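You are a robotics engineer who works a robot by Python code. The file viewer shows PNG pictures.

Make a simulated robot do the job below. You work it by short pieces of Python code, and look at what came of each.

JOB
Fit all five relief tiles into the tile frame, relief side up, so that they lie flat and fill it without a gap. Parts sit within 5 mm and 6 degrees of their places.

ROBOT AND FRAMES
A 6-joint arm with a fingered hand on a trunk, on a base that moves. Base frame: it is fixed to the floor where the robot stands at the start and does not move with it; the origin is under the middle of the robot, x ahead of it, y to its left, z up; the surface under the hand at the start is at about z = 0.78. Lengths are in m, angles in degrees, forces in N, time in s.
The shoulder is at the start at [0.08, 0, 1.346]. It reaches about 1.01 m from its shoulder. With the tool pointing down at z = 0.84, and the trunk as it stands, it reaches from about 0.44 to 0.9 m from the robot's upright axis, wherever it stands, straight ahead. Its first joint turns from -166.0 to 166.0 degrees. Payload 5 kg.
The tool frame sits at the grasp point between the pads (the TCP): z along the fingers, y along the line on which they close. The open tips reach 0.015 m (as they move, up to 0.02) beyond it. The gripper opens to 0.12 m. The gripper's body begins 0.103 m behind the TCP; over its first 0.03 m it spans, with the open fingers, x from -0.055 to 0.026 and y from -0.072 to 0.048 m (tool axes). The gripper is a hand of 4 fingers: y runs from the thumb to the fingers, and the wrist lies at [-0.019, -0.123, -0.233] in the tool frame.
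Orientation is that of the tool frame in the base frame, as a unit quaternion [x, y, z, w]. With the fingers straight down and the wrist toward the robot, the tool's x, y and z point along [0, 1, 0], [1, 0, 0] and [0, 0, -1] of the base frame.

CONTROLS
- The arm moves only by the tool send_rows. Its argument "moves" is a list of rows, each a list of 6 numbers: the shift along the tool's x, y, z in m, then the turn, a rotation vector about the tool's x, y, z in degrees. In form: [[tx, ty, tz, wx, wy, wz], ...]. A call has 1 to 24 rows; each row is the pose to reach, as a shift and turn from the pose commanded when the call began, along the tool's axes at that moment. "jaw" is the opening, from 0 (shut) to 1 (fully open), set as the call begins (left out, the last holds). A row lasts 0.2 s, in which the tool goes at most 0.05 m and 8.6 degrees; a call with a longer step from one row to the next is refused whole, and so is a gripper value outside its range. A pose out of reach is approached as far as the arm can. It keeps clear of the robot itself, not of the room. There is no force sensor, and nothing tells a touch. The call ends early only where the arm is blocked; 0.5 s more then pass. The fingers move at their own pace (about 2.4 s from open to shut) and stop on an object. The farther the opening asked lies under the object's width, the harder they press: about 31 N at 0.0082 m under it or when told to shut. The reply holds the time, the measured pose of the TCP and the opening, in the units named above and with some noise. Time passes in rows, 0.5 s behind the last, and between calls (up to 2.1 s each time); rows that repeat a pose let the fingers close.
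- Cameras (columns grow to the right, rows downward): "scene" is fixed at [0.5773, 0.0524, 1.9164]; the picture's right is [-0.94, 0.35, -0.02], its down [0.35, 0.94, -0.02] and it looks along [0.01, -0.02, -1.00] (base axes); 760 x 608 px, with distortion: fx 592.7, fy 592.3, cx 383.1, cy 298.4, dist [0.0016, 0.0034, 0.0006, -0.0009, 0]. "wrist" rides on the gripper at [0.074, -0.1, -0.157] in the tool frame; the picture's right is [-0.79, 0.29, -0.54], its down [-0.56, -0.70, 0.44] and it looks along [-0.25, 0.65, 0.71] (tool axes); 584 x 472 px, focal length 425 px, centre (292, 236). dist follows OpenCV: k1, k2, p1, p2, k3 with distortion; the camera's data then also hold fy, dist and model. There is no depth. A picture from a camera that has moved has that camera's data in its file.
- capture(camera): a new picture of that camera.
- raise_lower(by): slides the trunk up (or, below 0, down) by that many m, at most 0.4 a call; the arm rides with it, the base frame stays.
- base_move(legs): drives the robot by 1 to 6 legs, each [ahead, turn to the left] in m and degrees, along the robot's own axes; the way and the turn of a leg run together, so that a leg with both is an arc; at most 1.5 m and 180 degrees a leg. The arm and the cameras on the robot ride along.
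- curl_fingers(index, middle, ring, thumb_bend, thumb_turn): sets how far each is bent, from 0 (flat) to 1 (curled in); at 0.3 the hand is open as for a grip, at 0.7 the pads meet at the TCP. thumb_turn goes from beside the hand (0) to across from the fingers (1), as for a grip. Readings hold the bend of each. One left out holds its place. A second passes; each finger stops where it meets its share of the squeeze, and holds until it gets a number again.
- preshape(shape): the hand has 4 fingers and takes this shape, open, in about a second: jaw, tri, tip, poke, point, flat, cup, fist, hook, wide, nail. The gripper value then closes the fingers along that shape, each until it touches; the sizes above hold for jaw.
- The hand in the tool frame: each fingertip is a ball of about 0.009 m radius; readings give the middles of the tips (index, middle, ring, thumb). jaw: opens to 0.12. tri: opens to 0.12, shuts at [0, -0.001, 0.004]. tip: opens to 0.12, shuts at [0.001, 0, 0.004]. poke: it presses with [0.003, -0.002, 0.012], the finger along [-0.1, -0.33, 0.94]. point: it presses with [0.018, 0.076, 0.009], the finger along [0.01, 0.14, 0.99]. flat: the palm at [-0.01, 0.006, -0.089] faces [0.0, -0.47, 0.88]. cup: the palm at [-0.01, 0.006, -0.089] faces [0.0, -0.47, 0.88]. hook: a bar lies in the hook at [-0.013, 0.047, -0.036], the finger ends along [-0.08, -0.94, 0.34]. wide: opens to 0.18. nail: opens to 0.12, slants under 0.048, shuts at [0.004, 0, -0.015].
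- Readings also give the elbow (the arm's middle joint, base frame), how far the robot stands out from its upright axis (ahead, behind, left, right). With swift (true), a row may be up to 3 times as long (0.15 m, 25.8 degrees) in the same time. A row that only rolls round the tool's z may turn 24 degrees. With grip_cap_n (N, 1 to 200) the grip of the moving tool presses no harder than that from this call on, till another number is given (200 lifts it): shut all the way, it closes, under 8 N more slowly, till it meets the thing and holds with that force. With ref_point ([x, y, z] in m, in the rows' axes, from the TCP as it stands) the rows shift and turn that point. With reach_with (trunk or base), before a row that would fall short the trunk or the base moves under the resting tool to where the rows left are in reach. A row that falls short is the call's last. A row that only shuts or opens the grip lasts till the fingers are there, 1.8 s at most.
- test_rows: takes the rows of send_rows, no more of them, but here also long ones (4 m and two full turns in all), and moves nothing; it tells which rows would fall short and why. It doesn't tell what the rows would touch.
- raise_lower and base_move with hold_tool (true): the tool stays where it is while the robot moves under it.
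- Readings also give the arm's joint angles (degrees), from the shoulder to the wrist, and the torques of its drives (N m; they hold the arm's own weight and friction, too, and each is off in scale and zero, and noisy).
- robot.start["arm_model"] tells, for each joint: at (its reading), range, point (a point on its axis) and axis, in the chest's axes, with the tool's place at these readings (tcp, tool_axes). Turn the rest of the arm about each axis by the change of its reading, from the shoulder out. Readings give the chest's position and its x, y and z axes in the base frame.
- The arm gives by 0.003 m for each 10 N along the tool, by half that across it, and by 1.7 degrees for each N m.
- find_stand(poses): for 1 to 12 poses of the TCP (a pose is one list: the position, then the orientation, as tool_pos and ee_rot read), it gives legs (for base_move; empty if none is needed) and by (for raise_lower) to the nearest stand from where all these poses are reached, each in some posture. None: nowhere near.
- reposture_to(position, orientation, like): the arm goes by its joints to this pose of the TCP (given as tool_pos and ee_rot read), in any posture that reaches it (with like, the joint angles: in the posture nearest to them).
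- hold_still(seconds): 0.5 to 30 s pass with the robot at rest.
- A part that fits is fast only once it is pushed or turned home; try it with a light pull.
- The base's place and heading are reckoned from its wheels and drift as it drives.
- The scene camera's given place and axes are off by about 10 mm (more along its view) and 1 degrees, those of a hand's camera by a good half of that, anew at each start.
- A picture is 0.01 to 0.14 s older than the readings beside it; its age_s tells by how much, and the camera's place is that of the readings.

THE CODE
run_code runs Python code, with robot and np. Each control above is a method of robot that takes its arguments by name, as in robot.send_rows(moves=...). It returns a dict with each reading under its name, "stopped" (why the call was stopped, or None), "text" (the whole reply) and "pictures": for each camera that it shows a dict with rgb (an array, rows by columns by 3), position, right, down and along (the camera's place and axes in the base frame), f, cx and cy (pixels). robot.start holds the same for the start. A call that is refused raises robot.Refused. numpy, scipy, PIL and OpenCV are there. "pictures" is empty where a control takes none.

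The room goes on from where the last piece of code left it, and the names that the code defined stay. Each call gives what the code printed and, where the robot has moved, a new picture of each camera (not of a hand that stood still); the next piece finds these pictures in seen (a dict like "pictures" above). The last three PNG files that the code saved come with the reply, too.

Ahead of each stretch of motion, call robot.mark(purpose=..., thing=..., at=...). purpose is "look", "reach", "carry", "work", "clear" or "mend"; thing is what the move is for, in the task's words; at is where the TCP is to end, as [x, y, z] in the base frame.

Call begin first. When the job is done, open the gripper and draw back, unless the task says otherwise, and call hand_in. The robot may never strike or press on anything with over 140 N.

Request:
begin()

```text
The code runs in /workdir/runs/start0.
time: 0.0
tool_pos: [0.6563, -0.2829, 1.0987]
ee_rot: [0.707, 0.707, 0.001, 0.0]
opening: 0.1198
shape: jaw
bend: [0.3, 0.3, 0.3, 0.3, 0.97]
fingertips: [[0.0081, 0.0674, 0.0043], [-0.0136, 0.0684, 0.0054], [-0.0359, 0.0698, 0.0001], [-0.0003, -0.069, 0.0022]]
joint angles: [33.8, 44.3, 0.0, 99.3, 20.9, -110.2, -20.6]
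joint torques: [1.52, 24.19, -0.1, 5.13, 0.25, 1.68, -0.17]
elbow: [0.3407, -0.1728, 1.0794]
trunk travel left (down, up): [-0.625, 0.215]
robot x, y, heading: [-0.0018, -0.0011, 0.2]
stands out: [0.748, 0.296, 0.338, 0.353]
chest position: [-0.0007, 0.0, 1.3455]
chest axes: [[1.0, 0.0, -0.0001], [0.0, 1.0, 0.0001], [0.0001, -0.0001, 1.0]]
at 0 s; pictures: scene, wrist
```

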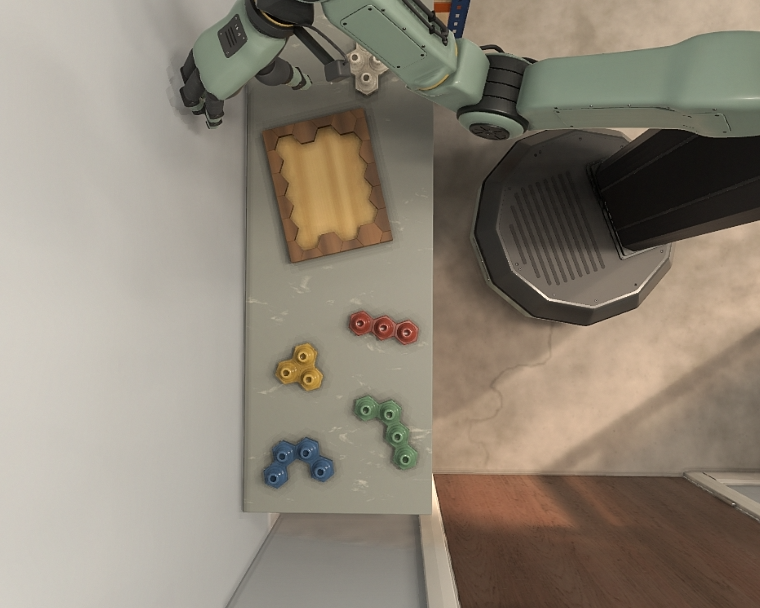

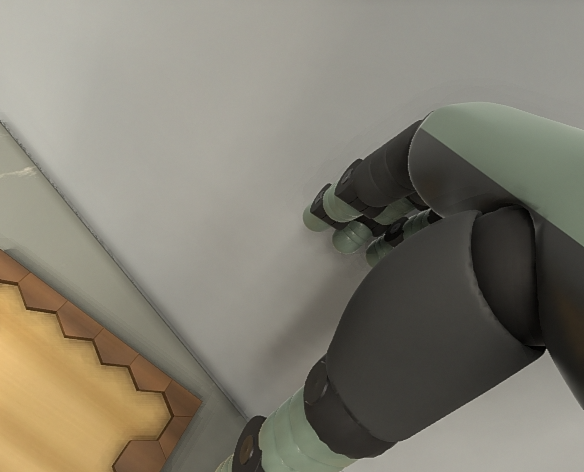

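```python
import cv2, json
from PIL import Image
st=robot.start
print({k:v for k,v in st.items() if k not in('pictures','text')})
for c,p in st['pictures'].items():
    print(c,{k:v for k,v in p.items() if k!='rgb'})
def crop(rgb,box,s,name):
    x0,y0,x1,y1=box
    im=cv2.resize(rgb[y0:y1,x0:x1],None,fx=s,fy=s,interpolation=cv2.INTER_CUBIC)
    Image.fromarray(im).save(name)
sc=st['pictures']['scene']['rgb']
crop(sc,(240,20,440,280),4,'a.png')
crop(sc,(240,290,440,520),4,'b.png')
```

```text
{'stopped': None, 'time': 0.0, 'tool_pos': [0.6563, -0.2829, 1.0987], 'ee_rot': [0.707, 0.707, 0.001, 0.0], 'opening': 0.1198, 'shape': 'jaw', 'bend': [0.3, 0.3, 0.3, 0.3, 0.97], 'fingertips': [[0.0081, 0.0674, 0.0043], [-0.0136, 0.0684, 0.0054], [-0.0359, 0.0698, 0.0001], [-0.0003, -0.069, 0.0022]], 'joint angles': [33.8, 44.3, 0.0, 99.3, 20.9, -110.2, -20.6], 'joint torques': [1.52, 24.19, -0.1, 5.13, 0.25, 1.68, -0.17], 'elbow': [0.3407, -0.1728, 1.0794], 'trunk travel left (down, up)': [-0.625, 0.215], 'robot x, y, heading': [-0.0018, -0.0011, 0.2], 'stands out': [0.748, 0.296, 0.338, 0.353], 'chest position': [-0.0007, 0.0, 1.3455], 'chest axes': [[1.0, 0.0, -0.0001], [0.0, 1.0, 0.0001], [0.0001, -0.0001, 1.0]], 'arm_model': {'at': [33.77, 44.29, 0.0, 99.29, 20.86, -110.23, -20.6], 'range': [[-164.0, 164.0], [-66.0, 124.0], [0.0, 0.0], [2.0, 147.0], [-164.0, 164.0], [-115.0, 115.0], [-172.0, 172.0]], 'point': [[0.0799, 0.0002, 0.1051], [0.0799, 0.0001, 0.0001], [0.1508, -0.0473, -0.0873], [0.3392, -0.1733, -0.2643], [0.4188, -0.2265, -0.1997], [0.5329, -0.3027, -0.0137], [0.575, -0.3028, -0.0697]], 'axis': [[0.0001, -0.0001, -1.0], [-0.5558, -0.8313, 0.0], [0.0, 0.0, 0.0], [-0.5558, -0.8313, 0.0], [0.4935, -0.3299, 0.8048], [-0.2811, -0.9361, -0.2114], [0.6017, -0.0004, -0.7987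]], 'slides': [False, False, False, False, False, False, False], 'tcp': [0.6557, -0.2834, -0.2468], 'tool_axes': [[0.0001, 1.0, -0.0004], [1.0, -0.0001, -0.0001], [-0.0001, -0.0004, -1.0]]}}
scene {'position': array([0.5773, 0.0524, 1.9164]), 'right': array([-0.9371,  0.3486, -0.0189]), 'down': array([ 0.3489,  0.937 , -0.0155]), 'along': array([ 0.0123, -0.0211, -0.9997]), 'f': 592.7, 'cx': 383.1, 'cy': 298.4, 'fy': 592.3, 'dist': array([ 0.0016,  0.0034,  0.0006, -0.0009,  0.    ]), 'model': 'radial', 'age_s': 0.031}
wrist {'position': array([ 0.5571, -0.2089,  1.2567]), 'right': array([ 0.2892, -0.7894,  0.5416]), 'down': array([-0.7007, -0.56  , -0.4421]), 'along': array([ 0.6523, -0.2517, -0.715 ]), 'f': 425.2, 'cx': 292.0, 'cy': 236.0, 'age_s': 0.033}
at 0 s; pictures: a.png, b.png
```

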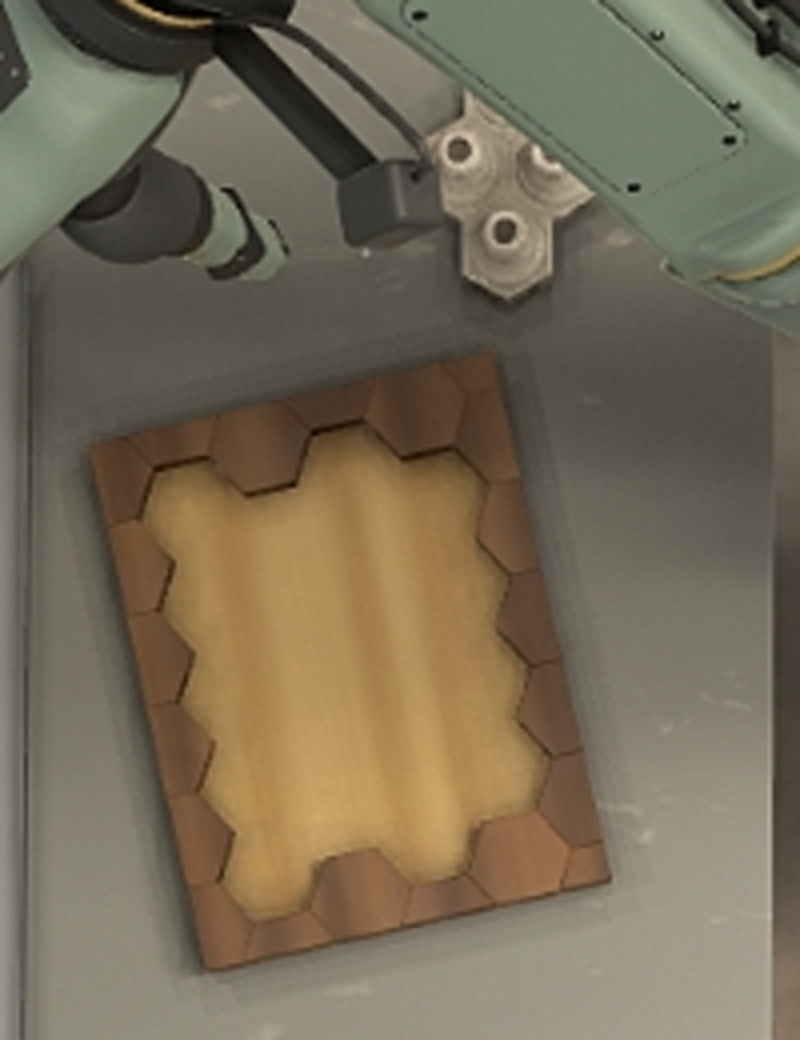

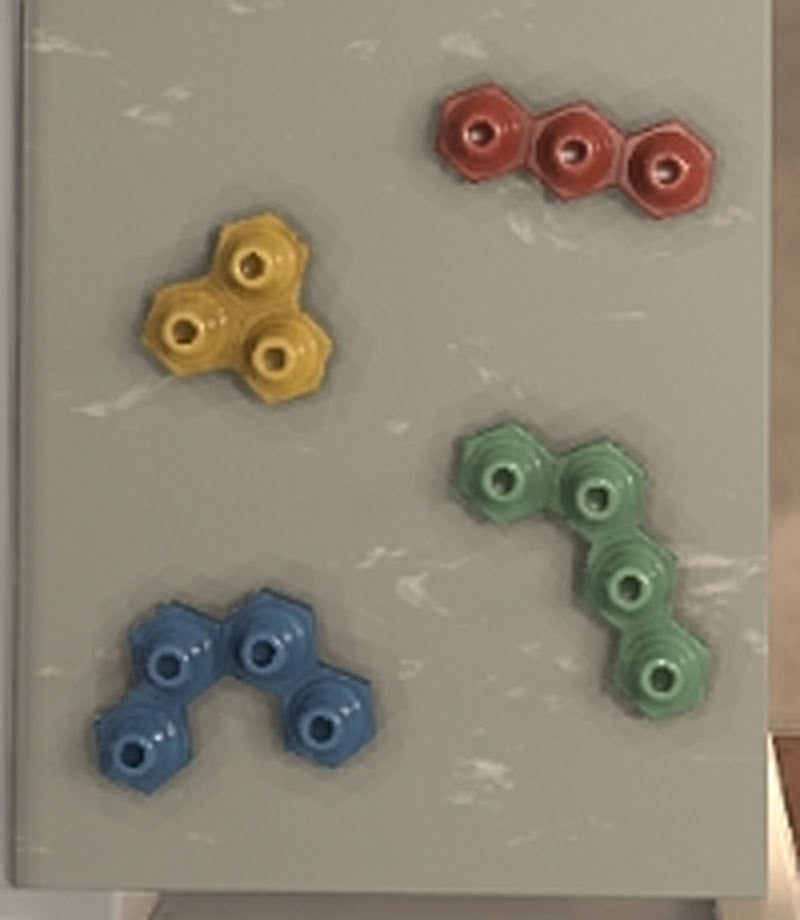

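```python
def cap(cam,n=1):
    ims=[];p=None
    for i in range(n):
        r=robot.capture(camera=cam); p=r['pictures'][cam]; ims.append(p['rgb'].astype(np.float32))
    p=dict(p); p['rgb']=np.clip(np.mean(ims,0)+.5,0,255).astype(np.uint8); p['r']=r
    return p
S0=cap('scene',8)
W0=cap('wrist',4)
print(S0['r']['text'])
crop(S0['rgb'],(335,295,425,355),10,'a.png')
crop(S0['rgb'],(255,425,345,500),10,'b.png')
crop(S0['rgb'],(330,30,410,110),10,'c.png')
```

```text
taken
at 0 s; pictures: a.png, b.png, c.png
```

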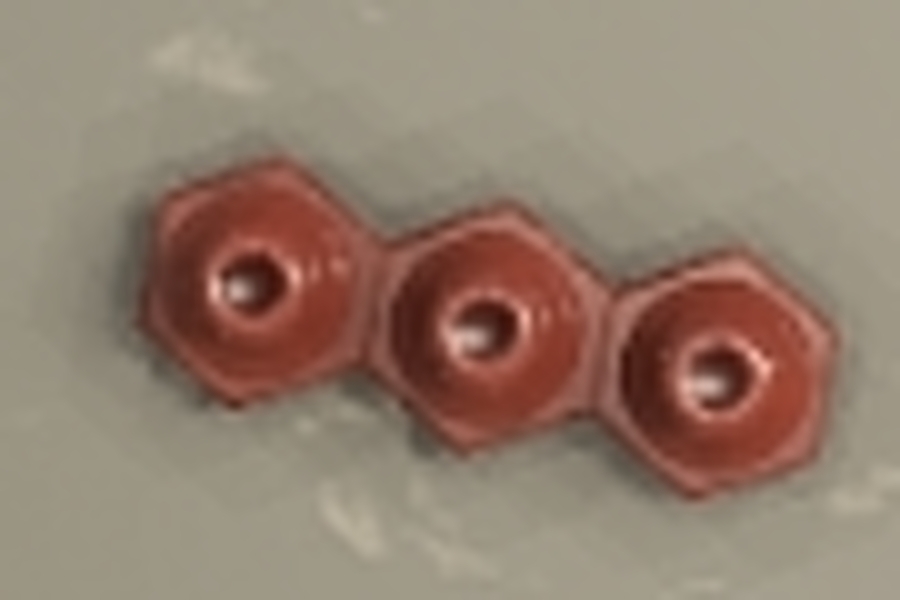

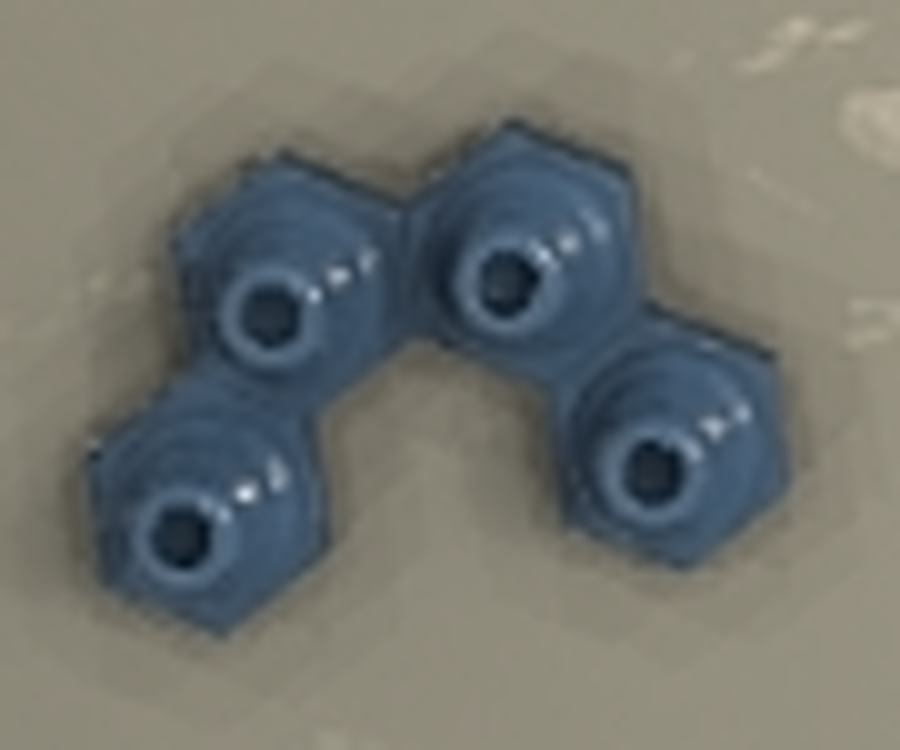

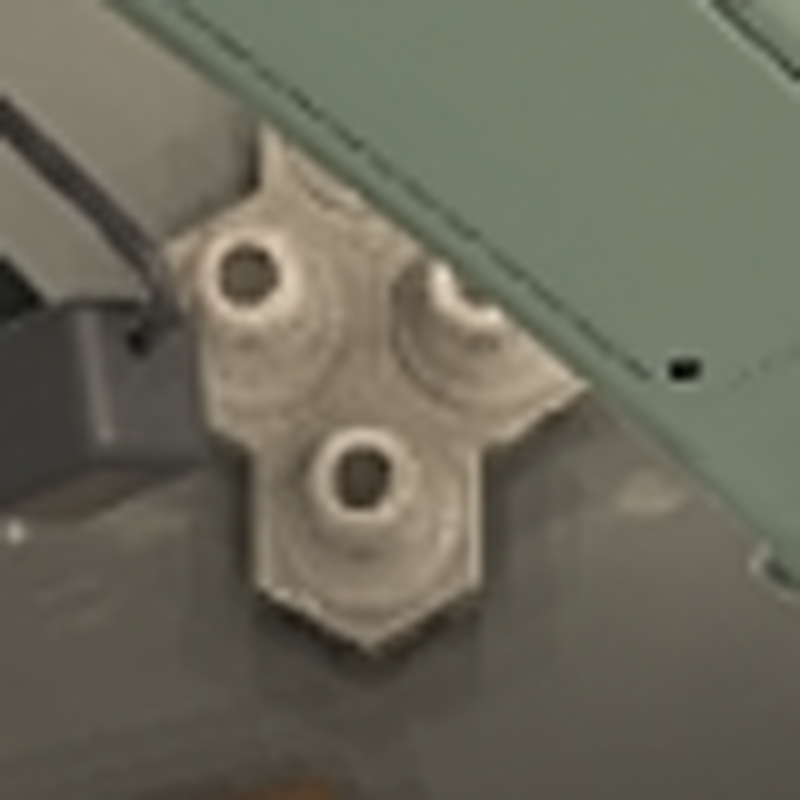

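```python
from scipy.spatial.transform import Rotation as Rot
from scipy.optimize import least_squares
def camR(p): return np.stack([p['right'],p['down'],p['along']],1)
def proj(p,P):
    P=np.atleast_2d(P); q=(P-p['position'])@camR(p); x=q[:,0]/q[:,2]; y=q[:,1]/q[:,2]
    if 'dist' in p:
        k1,k2,p1,p2,k3=p['dist']; r2=x*x+y*y; g=1+k1*r2+k2*r2*r2
        x,y=x*g+2*p1*x*y+p2*(r2+2*x*x), y*g+p1*(r2+2*y*y)+2*p2*x*y
    return np.stack([p['cx']+p['f']*x,p['cy']+p.get('fy',p['f'])*y],1)
def ray(p,uv):
    uv=np.atleast_2d(np.array(uv,float))
    K=np.array([[p['f'],0,p['cx']],[0,p.get('fy',p['f']),p['cy']],[0,0,1]])
    n=cv2.undistortPoints(uv.reshape(-1,1,2),K,np.array(p.get('dist',np.zeros(5)),float)).reshape(-1,2)
    return np.c_[n,np.ones(len(n))]@camR(p).T
def back(p,uv,z):
    d=ray(p,uv); t=(z-p['position'][2])/d[:,2]; return p['position']+d*t[:,None]
def c2u(pts,box,s): return (np.array(pts,float)+.5)/s-.5+np.array(box[:2])
knob_px={'red':c2u([(482,133),(573,151),(665,170)],(240,290),4),
 'yellow':c2u([(251,265),(183,329),(273,357)],(240,290),4),
 'green':c2u([(503,481),(595,497),(628,587),(661,678)],(240,290),4),
 'blue':c2u([(132,753),(167,665),(262,652),(321,728)],(240,290),4),
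 'white':c2u([(360,477),(247,275),(477,275)],(330,30),10)}
for k,v in knob_px.items():
    P=back(S0,v,0.812); print(k,P[:,:2].round(4).tolist(), np.linalg.norm(np.diff(P,axis=0),axis=1).round(4))
fc=c2u([(89,444),(494,351),(611,880),(207,971)],(240,20),4)
P=back(S0,fc,0.795); print('frame',P.round(4),np.linalg.norm(P-np.roll(P,1,0),axis=1))
print('table',back(S0,[(247,100),(244,512),(432,514),(433,110)],0.78).round(3))
print('wrist frame corner',back(W0,[(203,401)],0.795), back(W0,[(0,121),(250,420)],0.78))
# tiling
cells=[(c,r) for c in range(4) for r in range(5 if c%2==0 else 4)]
def cxy(c,r): return np.array([c*np.sqrt(3)/2, r+0.5*(c%2)])
crop(S0['rgb'],(250,95,405,275),6,'a.png')
crop(W0['rgb'],(0,220,260,472),4,'b.png')
```

```text
red [[0.6469, 0.0569], [0.6101, 0.0796], [0.5731, 0.1027]] [0.0432 0.0437]
yellow [[0.7694, 0.0771], [0.8095, 0.094], [0.7746, 0.1208]] [0.0435 0.044 ]
green [[0.694, 0.2119], [0.6565, 0.2337], [0.6566, 0.278], [0.6569, 0.3227]] [0.0434 0.0443 0.0447]
blue [[0.8998, 0.2704], [0.8704, 0.2378], [0.8268, 0.2475], [0.8132, 0.2899]] [0.0439 0.0447 0.0446]
white [[0.4768, -0.3716], [0.4833, -0.4149], [0.443, -0.3995]] [0.0438 0.0432]
frame [[ 0.696  -0.3522  0.795 ]
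 [ 0.4997 -0.3256  0.795 ]
 [ 0.5357 -0.0696  0.795 ]
 [ 0.7305 -0.0963  0.795 ]] [0.25828815 0.19810972 0.25853845 0.19657076]
table [[ 0.704 -0.424  0.78 ]
 [ 0.983  0.319  0.78 ]
 [ 0.647  0.446  0.78 ]
 [ 0.375 -0.278  0.78 ]]
wrist frame corner [[ 0.70478998 -0.34916504  0.795     ]] [[ 0.87406123  0.00884415  0.78      ]
 [ 0.71628683 -0.41553971  0.78      ]]
at 0 s; pictures: a.png, b.png
```

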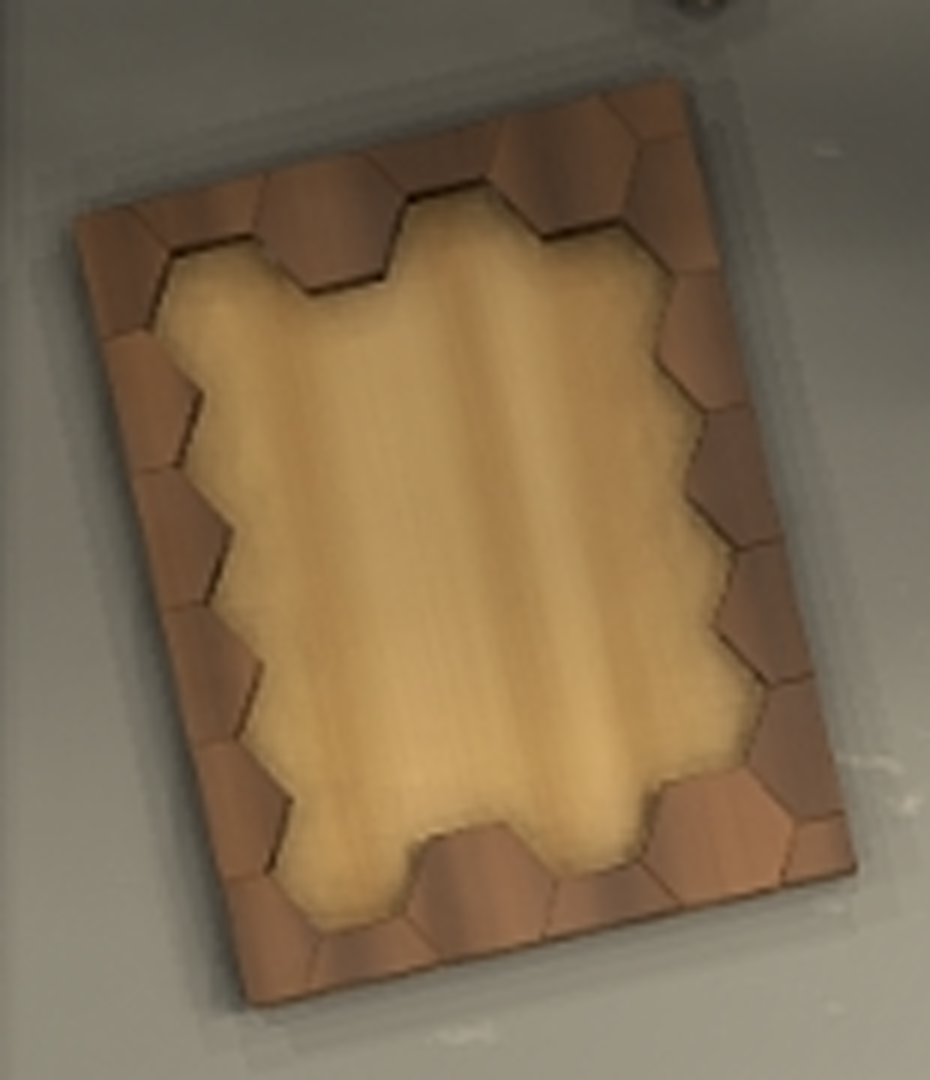

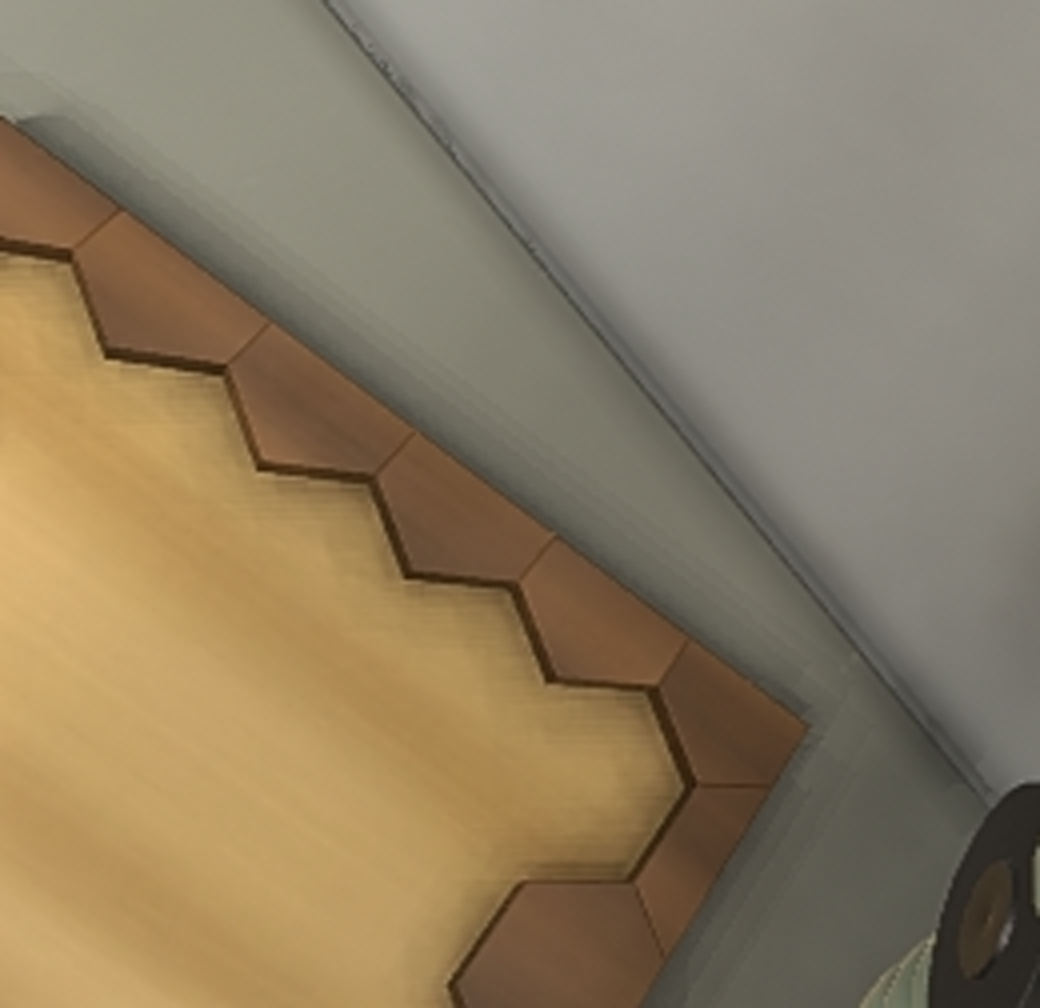

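```python
s3=np.sqrt(3)
def R2(a): 
    a=np.radians(a); return np.array([[np.cos(a),-np.sin(a)],[np.sin(a),np.cos(a)]])
# frame coords: X toward wall (col 0 is farthest -> X=0, col c -> X=-c*s3/2), Y along column (row 0 at low y)
def cellxy(c,r): return np.array([-c*s3/2, r+0.5*(c%2)])
def vert(c,r,k): # k*60deg
    return cellxy(c,r)+R2(60*k)@np.array([1/s3,0])
# measured inner outline vertices (top of frame) in 6x crop
V=[((0,0,0),(150,328)),((0,0,5),(171,250)),((0,0,4),(252,233)),((1,0,5),(309,289)),((1,0,4),(384,273)),((2,0,5),(406,197)),((2,0,4),(486,180)),
((3,0,5),(543,234)),((3,0,4),(621,218)),((3,0,3),(672,273)),((3,0,2),(657,360)),((3,1,3),(707,411)),((3,1,2),(687,493)),((3,2,3),(737,549)),((3,2,2),(718,627)),((3,3,3),(770,683)),((3,3,2),(748,767)),
((3,3,1),(664,786)),((2,4,2),(643,862)),((2,4,1),(560,879)),((1,3,2),(505,823)),((1,3,1),(426,838)),((0,4,2),(405,915)),((0,4,1),(321,932)),((0,4,0),(269,873)),((0,3,1),(290,797)),((0,3,0),(236,737)),((0,2,1),(259,660)),((0,2,0),(206,601)),((0,1,1),(229,527)),((0,1,0),(177,465)),((0,0,1),(199,392))]
L=np.array([vert(*a) for a,b in V]); U=c2u([b for a,b in V],(250,95),6)
def fitsim(L,P):
    f=lambda x:((L@R2(x[2]).T)*x[3]+x[:2]-P).ravel()
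    s=least_squares(f,[*P.mean(0),0,0.044]); return s.x,np.abs(s.fun).max(),s.fun.std()
FR0,*e=fitsim(L,back(S0,U,0.795)[:,:2]); print(FR0,e)
tiles0={k:back(S0,v,0.812)[:,:2] for k,v in knob_px.items()}
w=tiles0['white']; tiles0['white']=np.vstack([w,w[1]+w[2]-w[0]])
CX={c:cellxy(*c) for c in cells}
places={}
for k,P in tiles0.items():
    d=P[1]-P[0]; a0=np.degrees(np.arctan2(d[1],d[0])); out={}
    for j in range(6):
        ang=30+60*j-a0
        Q=(P-P[0])@R2(ang).T/0.044
        for c in cells:
            q=Q+CX[c]; m=[]
            for x in q:
                cc=min(cells,key=lambda c:np.linalg.norm(CX[c]-x))
                if np.linalg.norm(CX[cc]-x)<.2: m.append(cc)
            if len(m)==len(P): out.setdefault(frozenset(m),[]).append((round((ang+FR0[2]+180)%360-180,1),m))
    places[k]=out
sols=[]
def solve(i,used,cur):
    ks=list(places)
    if i==5: sols.append(dict(cur)); return
    for s in places[ks[i]]:
        if not(s&used): solve(i+1,used|s,cur+[(ks[i],s)])
solve(0,frozenset(),[])
print(len(sols))
for s in sols:
    print('---')
    for k in s: print(k,places[k][s[k]])
```

```text
[ 0.66116558 -0.30730606 -7.67848599  0.04468574] [np.float64(0.002073202888265263), np.float64(0.000767983954785372)]
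1
---
red [(np.float64(-66.1), [(0, 0), (0, 1), (0, 2)]), (np.float64(113.9), [(0, 2), (0, 1), (0, 0)])]
yellow [(np.float64(59.5), [(0, 3), (0, 4), (1, 3)]), (np.float64(179.5), [(0, 4), (1, 3), (0, 3)]), (np.float64(-60.5), [(1, 3), (0, 3), (0, 4)])]
green [(np.float64(172.4), [(2, 3), (1, 2), (1, 1), (1, 0)])]
blue [(np.float64(-85.7), [(2, 2), (3, 2), (3, 3), (2, 4)])]
white [(np.float64(-136.2), [(2, 0), (3, 0), (2, 1), (3, 1)]), (np.float64(43.8), [(3, 1), (2, 1), (3, 0), (2, 0)])]
at 0 s; pictures: none, as the robot has not moved
```

```python
AM=st['arm_model']; q_at=np.array(AM['at']); JP=np.array(AM['point']); JA=np.array(AM['axis']); JR=np.array(AM['range'])
act=[0,1,3,4,5,6]
T0=np.eye(4); T0[:3,:3]=Rot.from_matrix(np.array(AM['tool_axes']).T).as_matrix(); T0[:3,3]=AM['tcp']
def fk(q,chest=(0,0,1.3455),pts=False):
    T=np.eye(4); T[:3,3]=chest; P=[]
    for i in act:
        P.append(T[:3,:3]@JP[i]+T[:3,3])
        a=JA[i]/np.linalg.norm(JA[i]); R=Rot.from_rotvec(a*np.radians(q[i]-q_at[i])).as_matrix()
        M=np.eye(4); M[:3,:3]=R; M[:3,3]=JP[i]-R@JP[i]; T=T@M
    return (T@T0,np.array(P)) if pts else T@T0
def Ryaw(psi):
    a=np.radians(psi); return np.array([[-np.sin(a),np.cos(a),0],[np.cos(a),np.sin(a),0],[0,0,-1.]])
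def ik(p,R,q0,chest=(0,0,1.3455)):
    def f(x):
        q=np.zeros(7); q[act]=x; T=fk(q,chest)
        return np.r_[(T[:3,3]-p)*5,Rot.from_matrix(T[:3,:3]@R.T).as_rotvec()]
    lo,hi=JR[act,0],JR[act,1]
    s=least_squares(f,np.clip(np.array(q0)[act],lo+.01,hi-.01),bounds=(lo,hi),max_nfev=60,x_scale=50)
    q=np.zeros(7); q[act]=s.x; return q,np.linalg.norm(s.fun)
def cellW(c,FR=FR0): return R2(FR[2])@cellxy(*c)*FR[3]+FR[:2]
sol={'red':(-66.1,[(0,0),(0,1),(0,2)]),'yellow':(-60.5,[(1,3),(0,3),(0,4)]),'green':(172.4,[(2,3),(1,2),(1,1),(1,0)]),'blue':(-85.7,[(2,2),(3,2),(3,3),(2,4)]),'white':(43.8,[(3,1),(2,1),(3,0),(2,0)])}
def scan(xy,z,chest):
    q0,e=ik(np.r_[xy,z],Ryaw(0),q_at,chest); res={0:(q0,e)}
    for sg in(1,-1):
        q=q0
        for a in range(15,181,15):
            q,e=ik(np.r_[xy,z],Ryaw(sg*a),q,chest); res[sg*a]=(q,e)
    return res
for ch in(1.3455,1.25):
  print('chest',ch)
  for k in sol:
    for nm,xy in(('pick',tiles0[k].mean(0)),('place',np.mean([cellW(c) for c in sol[k][1]],0))):
        res=scan(xy,0.82,(0,0,ch))
        print(k,nm,xy.round(3),[a for a in sorted(res) if res[a][1]<2e-3][:1],[a for a in sorted(res) if res[a][1]<2e-3][-1:],sum(res[a][1]<2e-3 for a in res),res[0][0].round())
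```

```text
chest 1.3455
red pick [0.61 0.08] [-75] [105] 13 [ -8.   7.   0. 108.  -5. -78.   8.]
red place [ 0.667 -0.263] [-135] [75] 15 [ 31.  25.   0.  82.  19. -75. -31.]
yellow pick [0.784 0.097] [-75] [75] 11 [ -8.  32.   0.  71.  -5. -66.   8.]
yellow place [ 0.669 -0.151] [-150] [90] 17 [ 20.  18.   0.  92.  12. -75. -19.]
green pick [0.666 0.262] [-90] [120] 15 [-28.  22.   0.  86. -17. -75.  27.]
green place [ 0.624 -0.218] [-120] [105] 16 [ 29.  17.   0.  95.  18. -78. -28.]
blue pick [0.853 0.261] [15] [15] 1 [-20.  62.   0.  12. -19. -40.  31.]
blue place [ 0.583 -0.162] [-105] [75] 13 [ 25.   8.   0. 106.  15. -80. -23.]
white pick [ 0.463 -0.407] [-135] [60] 14 [ 59.  19.   0.  91.  31. -89. -53.]
white place [ 0.57  -0.261] [-120] [75] 14 [ 37.  14.   0.  99.  22. -82. -35.]
chest 1.25
red pick [0.61 0.08] [-60] [75] 10 [ -8.  13.   0. 118.  -5. -94.   6.]
red place [ 0.667 -0.263] [-120] [90] 15 [ 31.  29.   0.  92.  18. -88. -27.]
yellow pick [0.784 0.097] [-90] [90] 13 [ -8.  35.   0.  81.  -5. -79.   7.]
yellow place [ 0.669 -0.151] [-180] [75] 13 [ 20.  23.   0. 102.  12. -90. -16.]
green pick [0.666 0.262] [-60] [135] 14 [-28.  26.   0.  96. -16. -89.  23.]
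green place [ 0.624 -0.218] [-90] [60] 11 [ 29.  22.   0. 104.  17. -92. -23.]
blue pick [0.853 0.261] [-30] [45] 6 [-20.  54.   0.  45. -14. -64.  23.]
blue place [ 0.583 -0.162] [-75] [45] 9 [ 25.  14.   0. 116.  15. -96. -19.]
white pick [ 0.463 -0.407] [-120] [30] 11 [  59.   24.    0.  101.   32. -101.  -46.]
white place [ 0.57  -0.261] [-90] [45] 10 [ 37.  19.   0. 108.  22. -96. -29.]
at 0 s; pictures: none, as the robot has not moved
```

```python
crop(S0['rgb'],(380,0,560,150),5,'a.png')
crop(S0['rgb'],(160,0,340,150),5,'b.png')
crop(S0['rgb'],(200,440,480,608),4,'c.png')
ft=np.array(st['fingertips'])@Rot.from_quat(st['ee_rot']).as_matrix().T+st['tool_pos']
print(ft, proj(S0,ft), proj(W0,ft))
print(back(S0,[(276,513),(222,608)],0.0))
```

```text
[[ 0.72370601 -0.27479399  1.0945068 ]
 [ 0.72470758 -0.29649242  1.09337752]
 [ 0.72610011 -0.31879989  1.09864795]
 [ 0.58730318 -0.28319682  1.09640198]] [[214.66616248 125.20500034]
 [208.92598008 111.31577844]
 [201.31230042  95.54376872]
 [303.55174747  84.80511541]] [[313.77785897 221.66176845]
 [341.96808313 242.53511164]
 [376.7811557  258.03104145]
 [238.00011313 489.73483823]]
[[1.16556114 0.54025404 0.        ]
 [1.43379203 0.76536472 0.        ]]
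at 0 s; pictures: a.png, b.png, c.png
```

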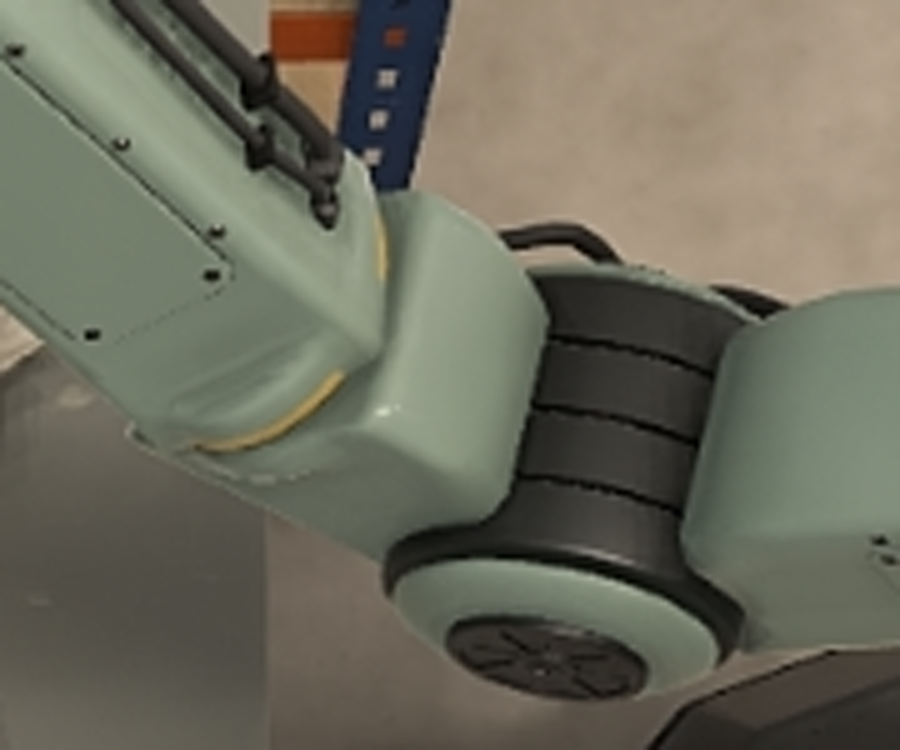

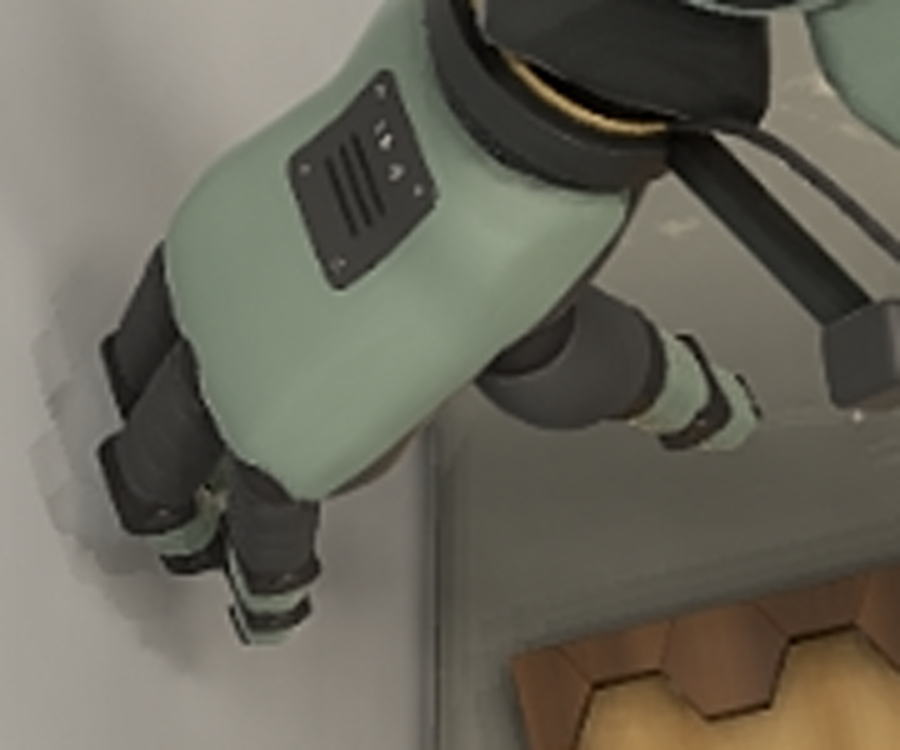

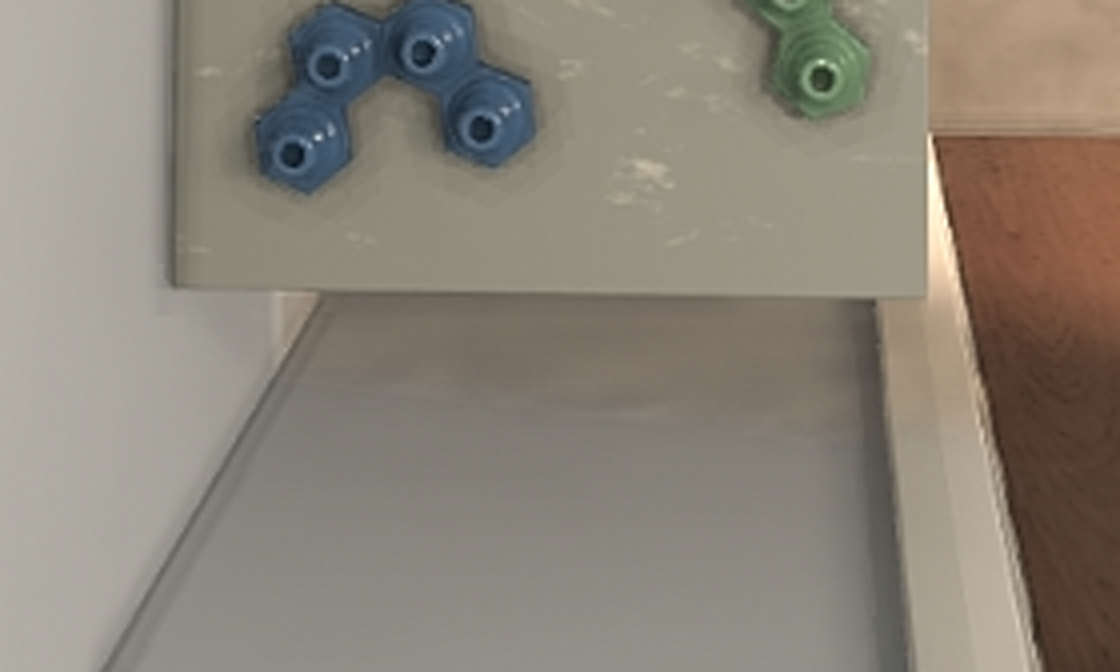

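```python
CMD={'p':np.array(st['tool_pos']),'R':Ryaw(0)}
LOG=[]
def yawof(R): return np.degrees(np.arctan2(R[1,1],R[0,1]))
def rows_for(poses):
    return [[*(CMD['R'].T@(p-CMD['p'])),*np.degrees(Rot.from_matrix(CMD['R'].T@R).as_rotvec())] for p,R in poses]
def send(poses,**kw):
    rows=[[float(x) for x in r] for r in rows_for(poses)]
    r=robot.send_rows(moves=rows,**kw)
    CMD['p'],CMD['R']=np.array(poses[-1][0],float),poses[-1][1]
    Rm=Rot.from_quat(r['ee_rot']).as_matrix()
    print('t',r['time'],'stopped',r['stopped'],'pos',r['tool_pos'],'err mm',((np.array(r['tool_pos'])-CMD['p'])*1e3).round(1),'rot err',np.degrees(Rot.from_matrix(Rm@CMD['R'].T).as_rotvec()).round(2),'open',r['opening'])
    LOG.append((dict(CMD),r)); return r
def path(way,yaw0,yaw1,step=0.04,dyaw=7.0,yspan=(0,1),nmin=2,smooth=0.03):
    """rounded polyline from the commanded place, eased at both ends"""
    W=np.vstack([CMD['p']]+[np.array(w,float) for w in way])
    d=np.r_[0,np.cumsum(np.linalg.norm(np.diff(W,axis=0),axis=1))]; Lt=max(d[-1],1e-6)
    def at(s):
        h=min(smooth,s,Lt-s); ss=np.linspace(s-h,s+h,15)
        return np.array([np.interp(ss,d,W[:,i]).mean() for i in range(3)])
    for n in range(nmin,200):
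        t=np.arange(n+1)/n; v=np.minimum(1,np.minimum(np.arange(n)+1,n-np.arange(n))/2.5); u=np.r_[0,np.cumsum(v)]/v.sum()
        P=np.array([at(x*Lt) for x in u]); Y=yaw0+(yaw1-yaw0)*np.clip((u-yspan[0])/(yspan[1]-yspan[0]),0,1)
        if np.linalg.norm(np.diff(P,axis=0),axis=1).max()<=step and np.abs(np.diff(Y)).max()<=dyaw: break
    return [(P[i],Ryaw(Y[i])) for i in range(1,n+1)]
def test(poses):
    r=robot.test_rows(moves=[[float(x) for x in r] for r in rows_for(poses)]); print(len(poses),r['text'])
w=tiles0['white']; cW=w.mean(0); d=w[1]-w[2]; yW=np.degrees(np.arctan2(d[1],d[0])); print(cW,yW)
ps=path([[*cW,0.90]],0,yW)
test(ps)
robot.mark(purpose='reach',thing='white relief tile',at=[*map(float,cW),0.81])
r=send(ps,jaw=0.75); print(r['text'])
```

```text
[ 0.46315194 -0.40721665] -20.82217682751067
10 every row is in reach
fingertips at the last pose, as now bent (base frame): [[0.529, -0.424, 0.896], [0.522, -0.445, 0.895], [0.514, -0.466, 0.9], [0.398, -0.383, 0.898]]
t 2.5 stopped None pos [0.4618, -0.408, 0.8988] err mm [-1.4 -0.8 -1.2] rot err [-0.09 -0.07  0.05] open 0.0931
time: 2.5
tool_pos: [0.4618, -0.408, 0.8988]
ee_rot: [0.823, 0.568, 0.0, 0.001]
opening: 0.0931
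shape: jaw
bend: [0.4, 0.4, 0.4, 0.39, 0.99]
fingertips: [[0.0082, 0.0539, 0.0058], [-0.0146, 0.0541, 0.005], [-0.0358, 0.0552, 0.0003], [-0.0002, -0.0551, 0.0031]]
joint angles: [55.8, 17.7, 0.0, 107.0, 20.1, -92.7, -28.2]
joint torques: [0.63, 17.49, 0.05, 7.34, 0.3, 1.41, 0.03]
elbow: [0.172, -0.1353, 0.971]
joints allow a turn about the tool's z of: [100.0, -60.0]
trunk travel left (down, up): [-0.625, 0.215]
robot x, y, heading: [-0.0018, -0.0011, 0.2]
stands out: [0.542, 0.296, 0.338, 0.483]
chest position: [-0.0008, 0.0001, 1.3455]
chest axes: [[1.0, 0.0, 0.0], [0.0, 1.0, 0.0001], [0.0, -0.0001, 1.0]]
at 3 s; pictures: scene, wrist
```

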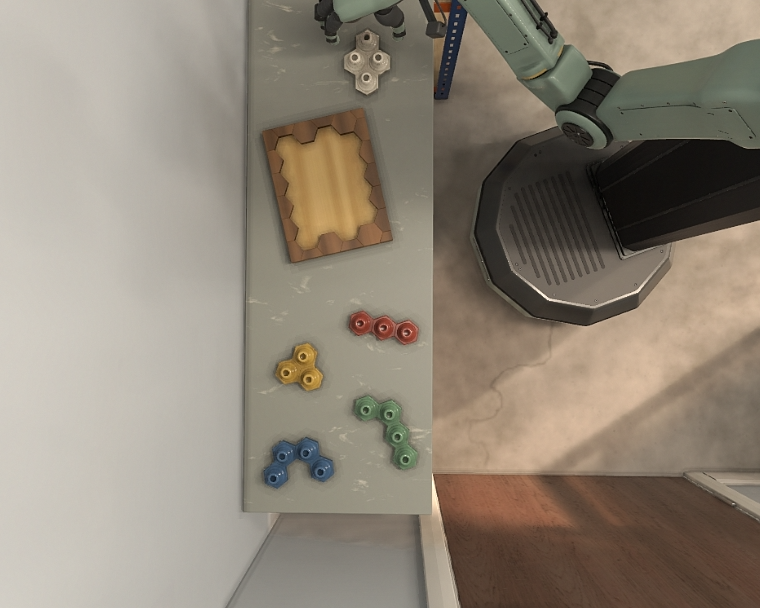

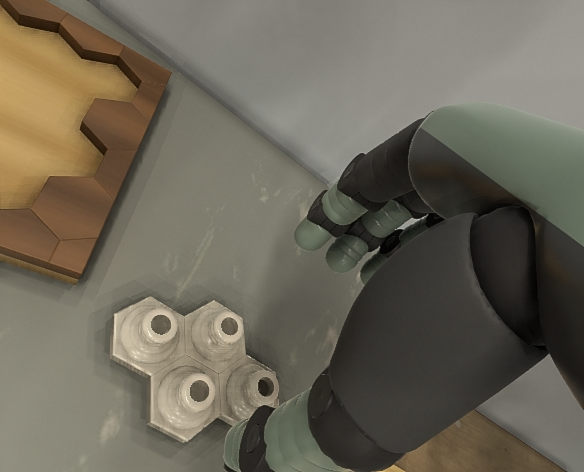

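```python
S1=cap('scene',6); W1=cap('wrist',6)
print({k:v for k,v in W1.items() if k not in('rgb','r')}, W1['r'].keys())
crop(W1['rgb'],(100,285,290,455),6,'a.png')
crop(W1['rgb'],(0,0,190,300),4,'b.png')
crop(S1['rgb'],(305,0,425,105),8,'c.png')
```

```text
{'position': array([ 0.3945, -0.3025,  1.0564]), 'right': array([-0.0128, -0.8387,  0.5443]), 'down': array([-0.8529, -0.275 , -0.4438]), 'along': array([ 0.522 , -0.47  , -0.7118]), 'f': 425.2, 'cx': 292.0, 'cy': 236.0, 'age_s': 0.027} dict_keys(['stopped', 'text', 'taken', 'pictures'])
at 3 s; pictures: a.png, b.png, c.png
```

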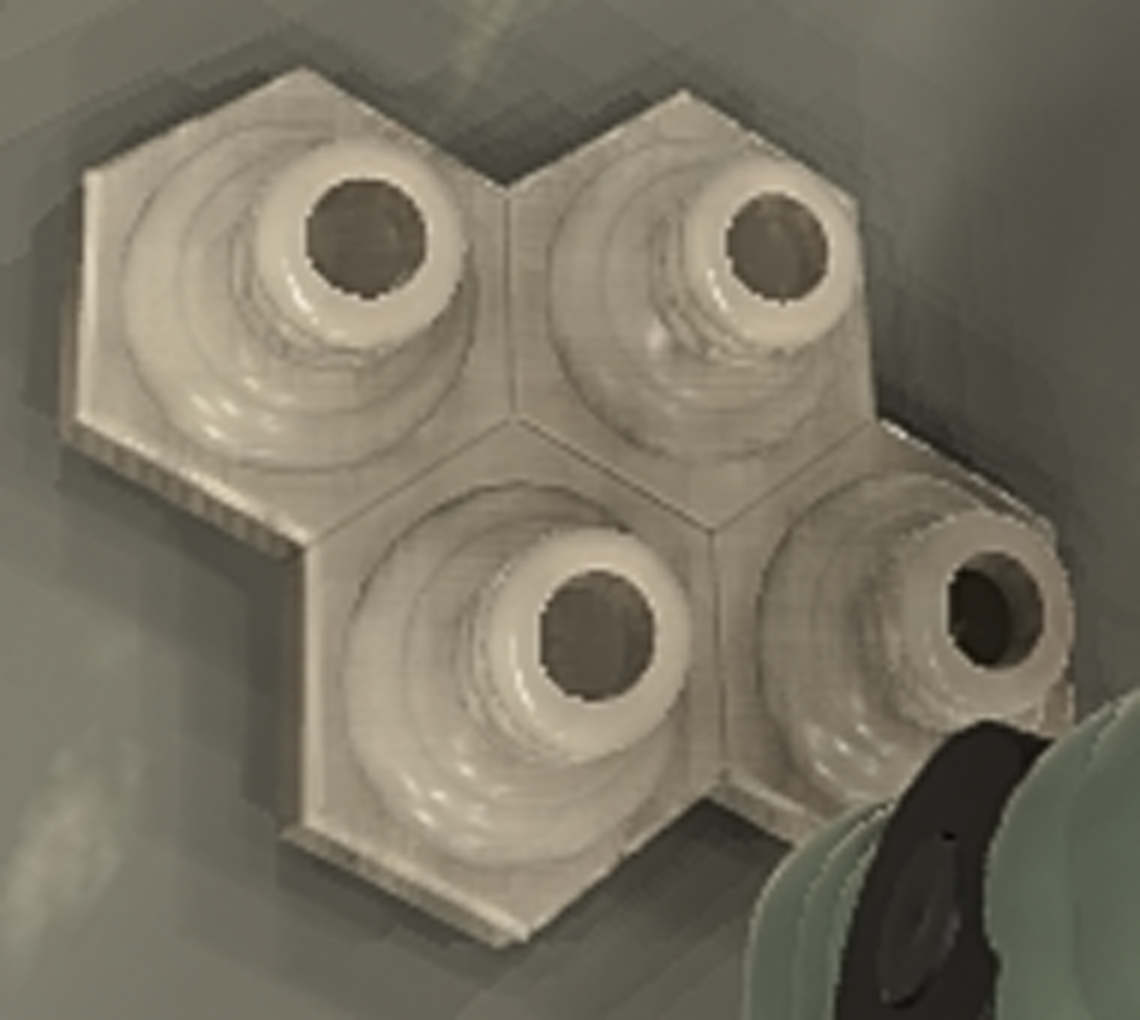

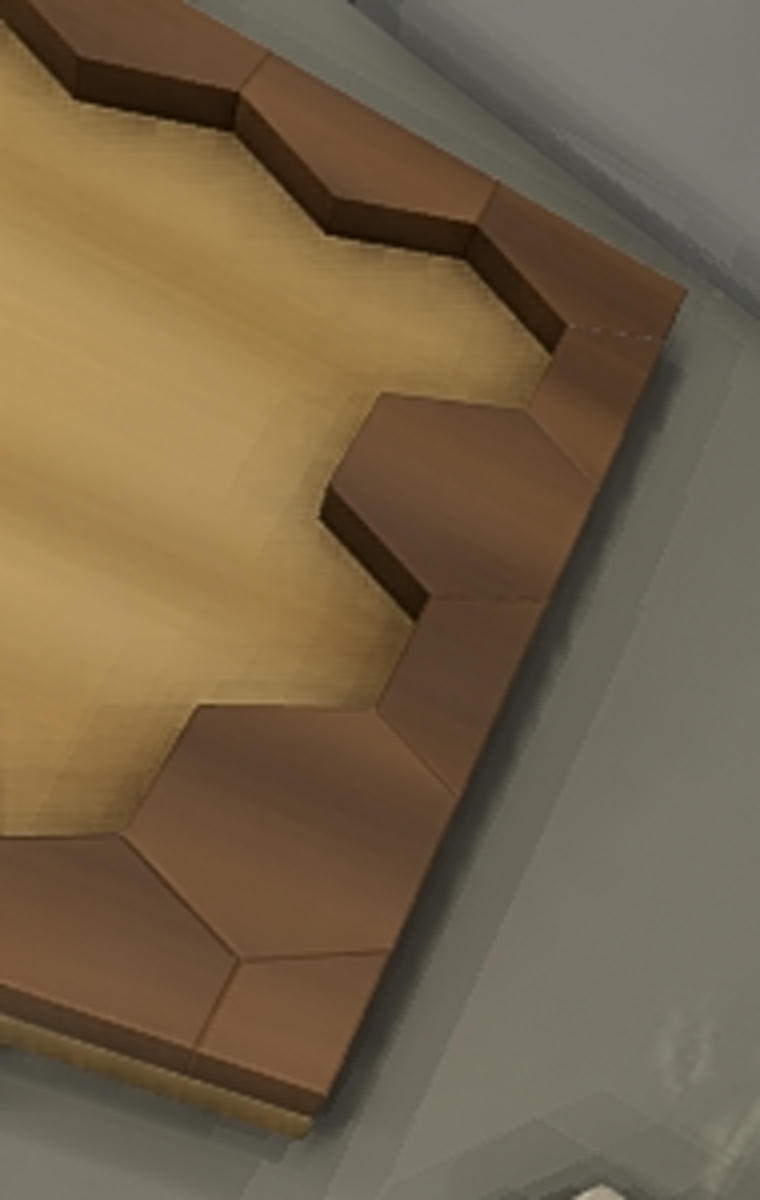

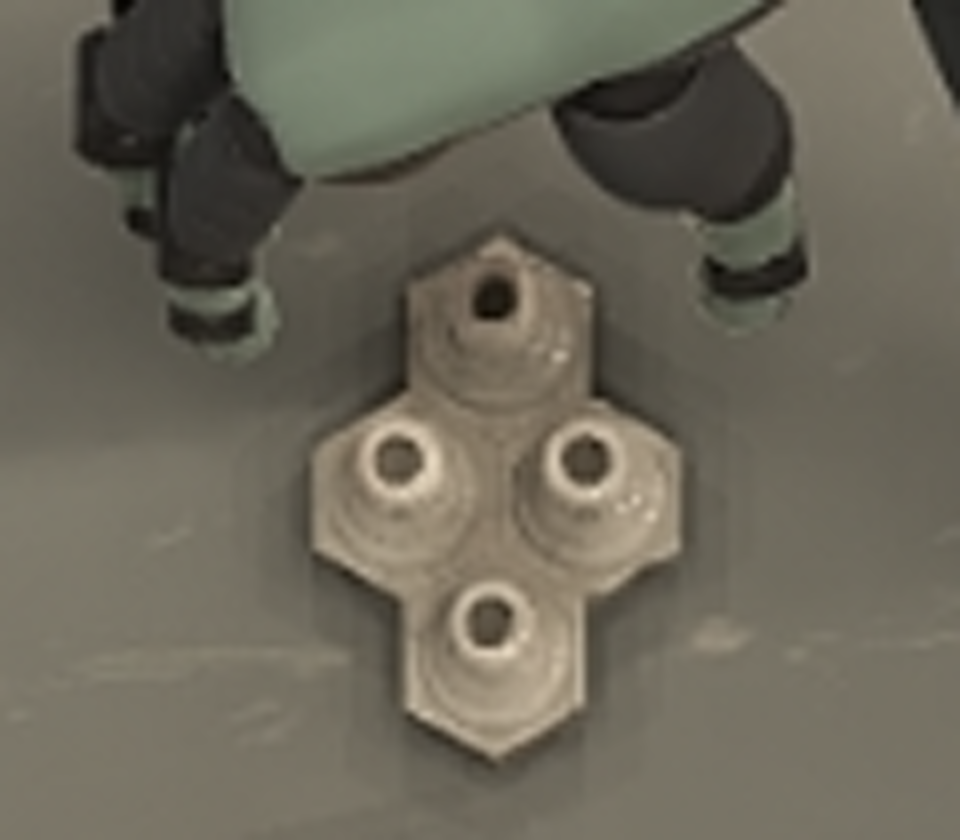

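```python
def outline(cs):
    """lattice vertices of a cell set: key (c,r,k) -> (position, outward unit offset); and the boundary edges"""
    C=[cellxy(*c) for c in cs]; E=[]
    for c in cs:
        for k in range(6):
            n=R2(60*k+30)@np.array([1.,0])
            if min(np.linalg.norm(cellxy(*c)+n-x) for x in C)>.1: E.append((vert(*c,k),vert(*c,k+1),n))
    def off(v):
        ns=[n for a,b,n in E if min(np.linalg.norm(a-v),np.linalg.norm(b-v))<1e-6]
        return (ns[0]+ns[1])/1.5 if len(ns)==2 else np.zeros(2)
    return E,off
EF,offF=outline(cells)
def corr(p,x):
    q=dict(p); R=camR(p); U_,_,Vt=np.linalg.svd(R); R=U_@Vt
    q['position']=p['position']+R@x[:3]; R=R@Rot.from_rotvec(np.radians(x[3:6])).as_matrix()
    q['right'],q['down'],q['along']=R.T; return q
W1top=[((0,1,1),(77,57)),((0,1,0),(240,91)),((0,0,1),(333,196)),((0,0,0),(478,224)),((0,0,5),(569,325)),((0,0,4),(525,408)),((1,0,5),(381,393)),((1,0,4),(330,483)),((2,0,5),(429,597)),((2,0,4),(377,706)),((3,0,5),(197,705)),((3,0,4),(122,833))]
W1flo=[((0,1,1),(73,98)),((0,1,0),(233,131)),((0,0,1),(325,233)),((0,0,0),(467,259)),((0,0,5),(553,354)),((1,0,4),(319,516)),((2,0,5),(414,622))]
W0top=[((0,0,5),(696,785)),((0,0,0),(658,686)),((0,0,1),(553,676)),((0,1,0),(519,581)),((0,1,1),(409,570)),((0,2,0),(375,475)),((0,2,1),(261,461)),((0,3,0),(229,366)),((0,3,1),(108,346)),((0,4,0),(73,250)),((0,0,4),(635,881)),((1,0,5),(519,883)),((1,0,4),(452,983))]
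wc=sol['white'][1]; EW,offW=outline(wc); cenW=np.mean([cellxy(*c) for c in wc],0)
# white top vertices in W1
allv=[]
for c in wc:
    for k in range(6):
        v=vert(*c,k)
        if all(np.linalg.norm(v-u)>.01 for u in allv): allv.append(v)
allv=np.array(allv)
Pw=np.c_[(allv-cenW)@R2(-51.5).T*0.044+cW,np.full(len(allv),0.79)]
uv=proj(W1,Pw)
tw=c2u([(302,68),(85,174),(80,415),(305,547),(514,417),(507,190),(684,92),(858,204),(877,422),(713,530),(303,825),(527,935),(727,777),(1050,520)],(100,285),6)
kw=c2u([(366,237),(777,246),(597,635),(995,609)],(100,285),6)
sh=kw.mean(0)-proj(W1,np.c_[tiles0['white'],np.full(4,.812)]).mean(0); print('shift',sh)
idx=[np.argmin(np.linalg.norm(uv+sh-t,axis=1)) for t in tw]; print(idx,[round(np.linalg.norm(uv[i]+sh-t),1) for i,t in zip(idx,tw)])
bw=c2u([(62,432),(283,833),(505,950),(708,797)],(100,285),6); bidx=[idx[2],idx[10],idx[11],idx[12]]
ks=c2u([(490,622),(399,461),(586,459),(495,297)],(305,0),8)
crop(W1['rgb'],(280,190,400,290),8,'a.png'); crop(W0['rgb'],(280,180,400,280),8,'b.png')
r1=LOG[-1][1]; print(proj(W1,np.array(r1['fingertips'])@Rot.from_quat(r1['ee_rot']).as_matrix().T+r1['tool_pos']))
```

```text
shift [-1.45318474 -8.97255441]
[np.int64(1), np.int64(2), np.int64(3), np.int64(4), np.int64(5), np.int64(0), np.int64(7), np.int64(6), np.int64(9), np.int64(8), np.int64(10), np.int64(11), np.int64(12), np.int64(13)] [np.float64(0.7), np.float64(0.7), np.float64(2.4), np.float64(1.5), np.float64(1.2), np.float64(1.3), np.float64(1.4), np.float64(1.3), np.float64(1.8), np.float64(1.6), np.float64(1.7), np.float64(2.5), np.float64(2.0), np.float64(0.6)]
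[[305.90265759 239.22791327]
 [338.41294914 260.90932517]
 [372.28910355 276.42364515]
 [251.6860148  448.79201148]]
at 3 s; pictures: a.png, b.png
```

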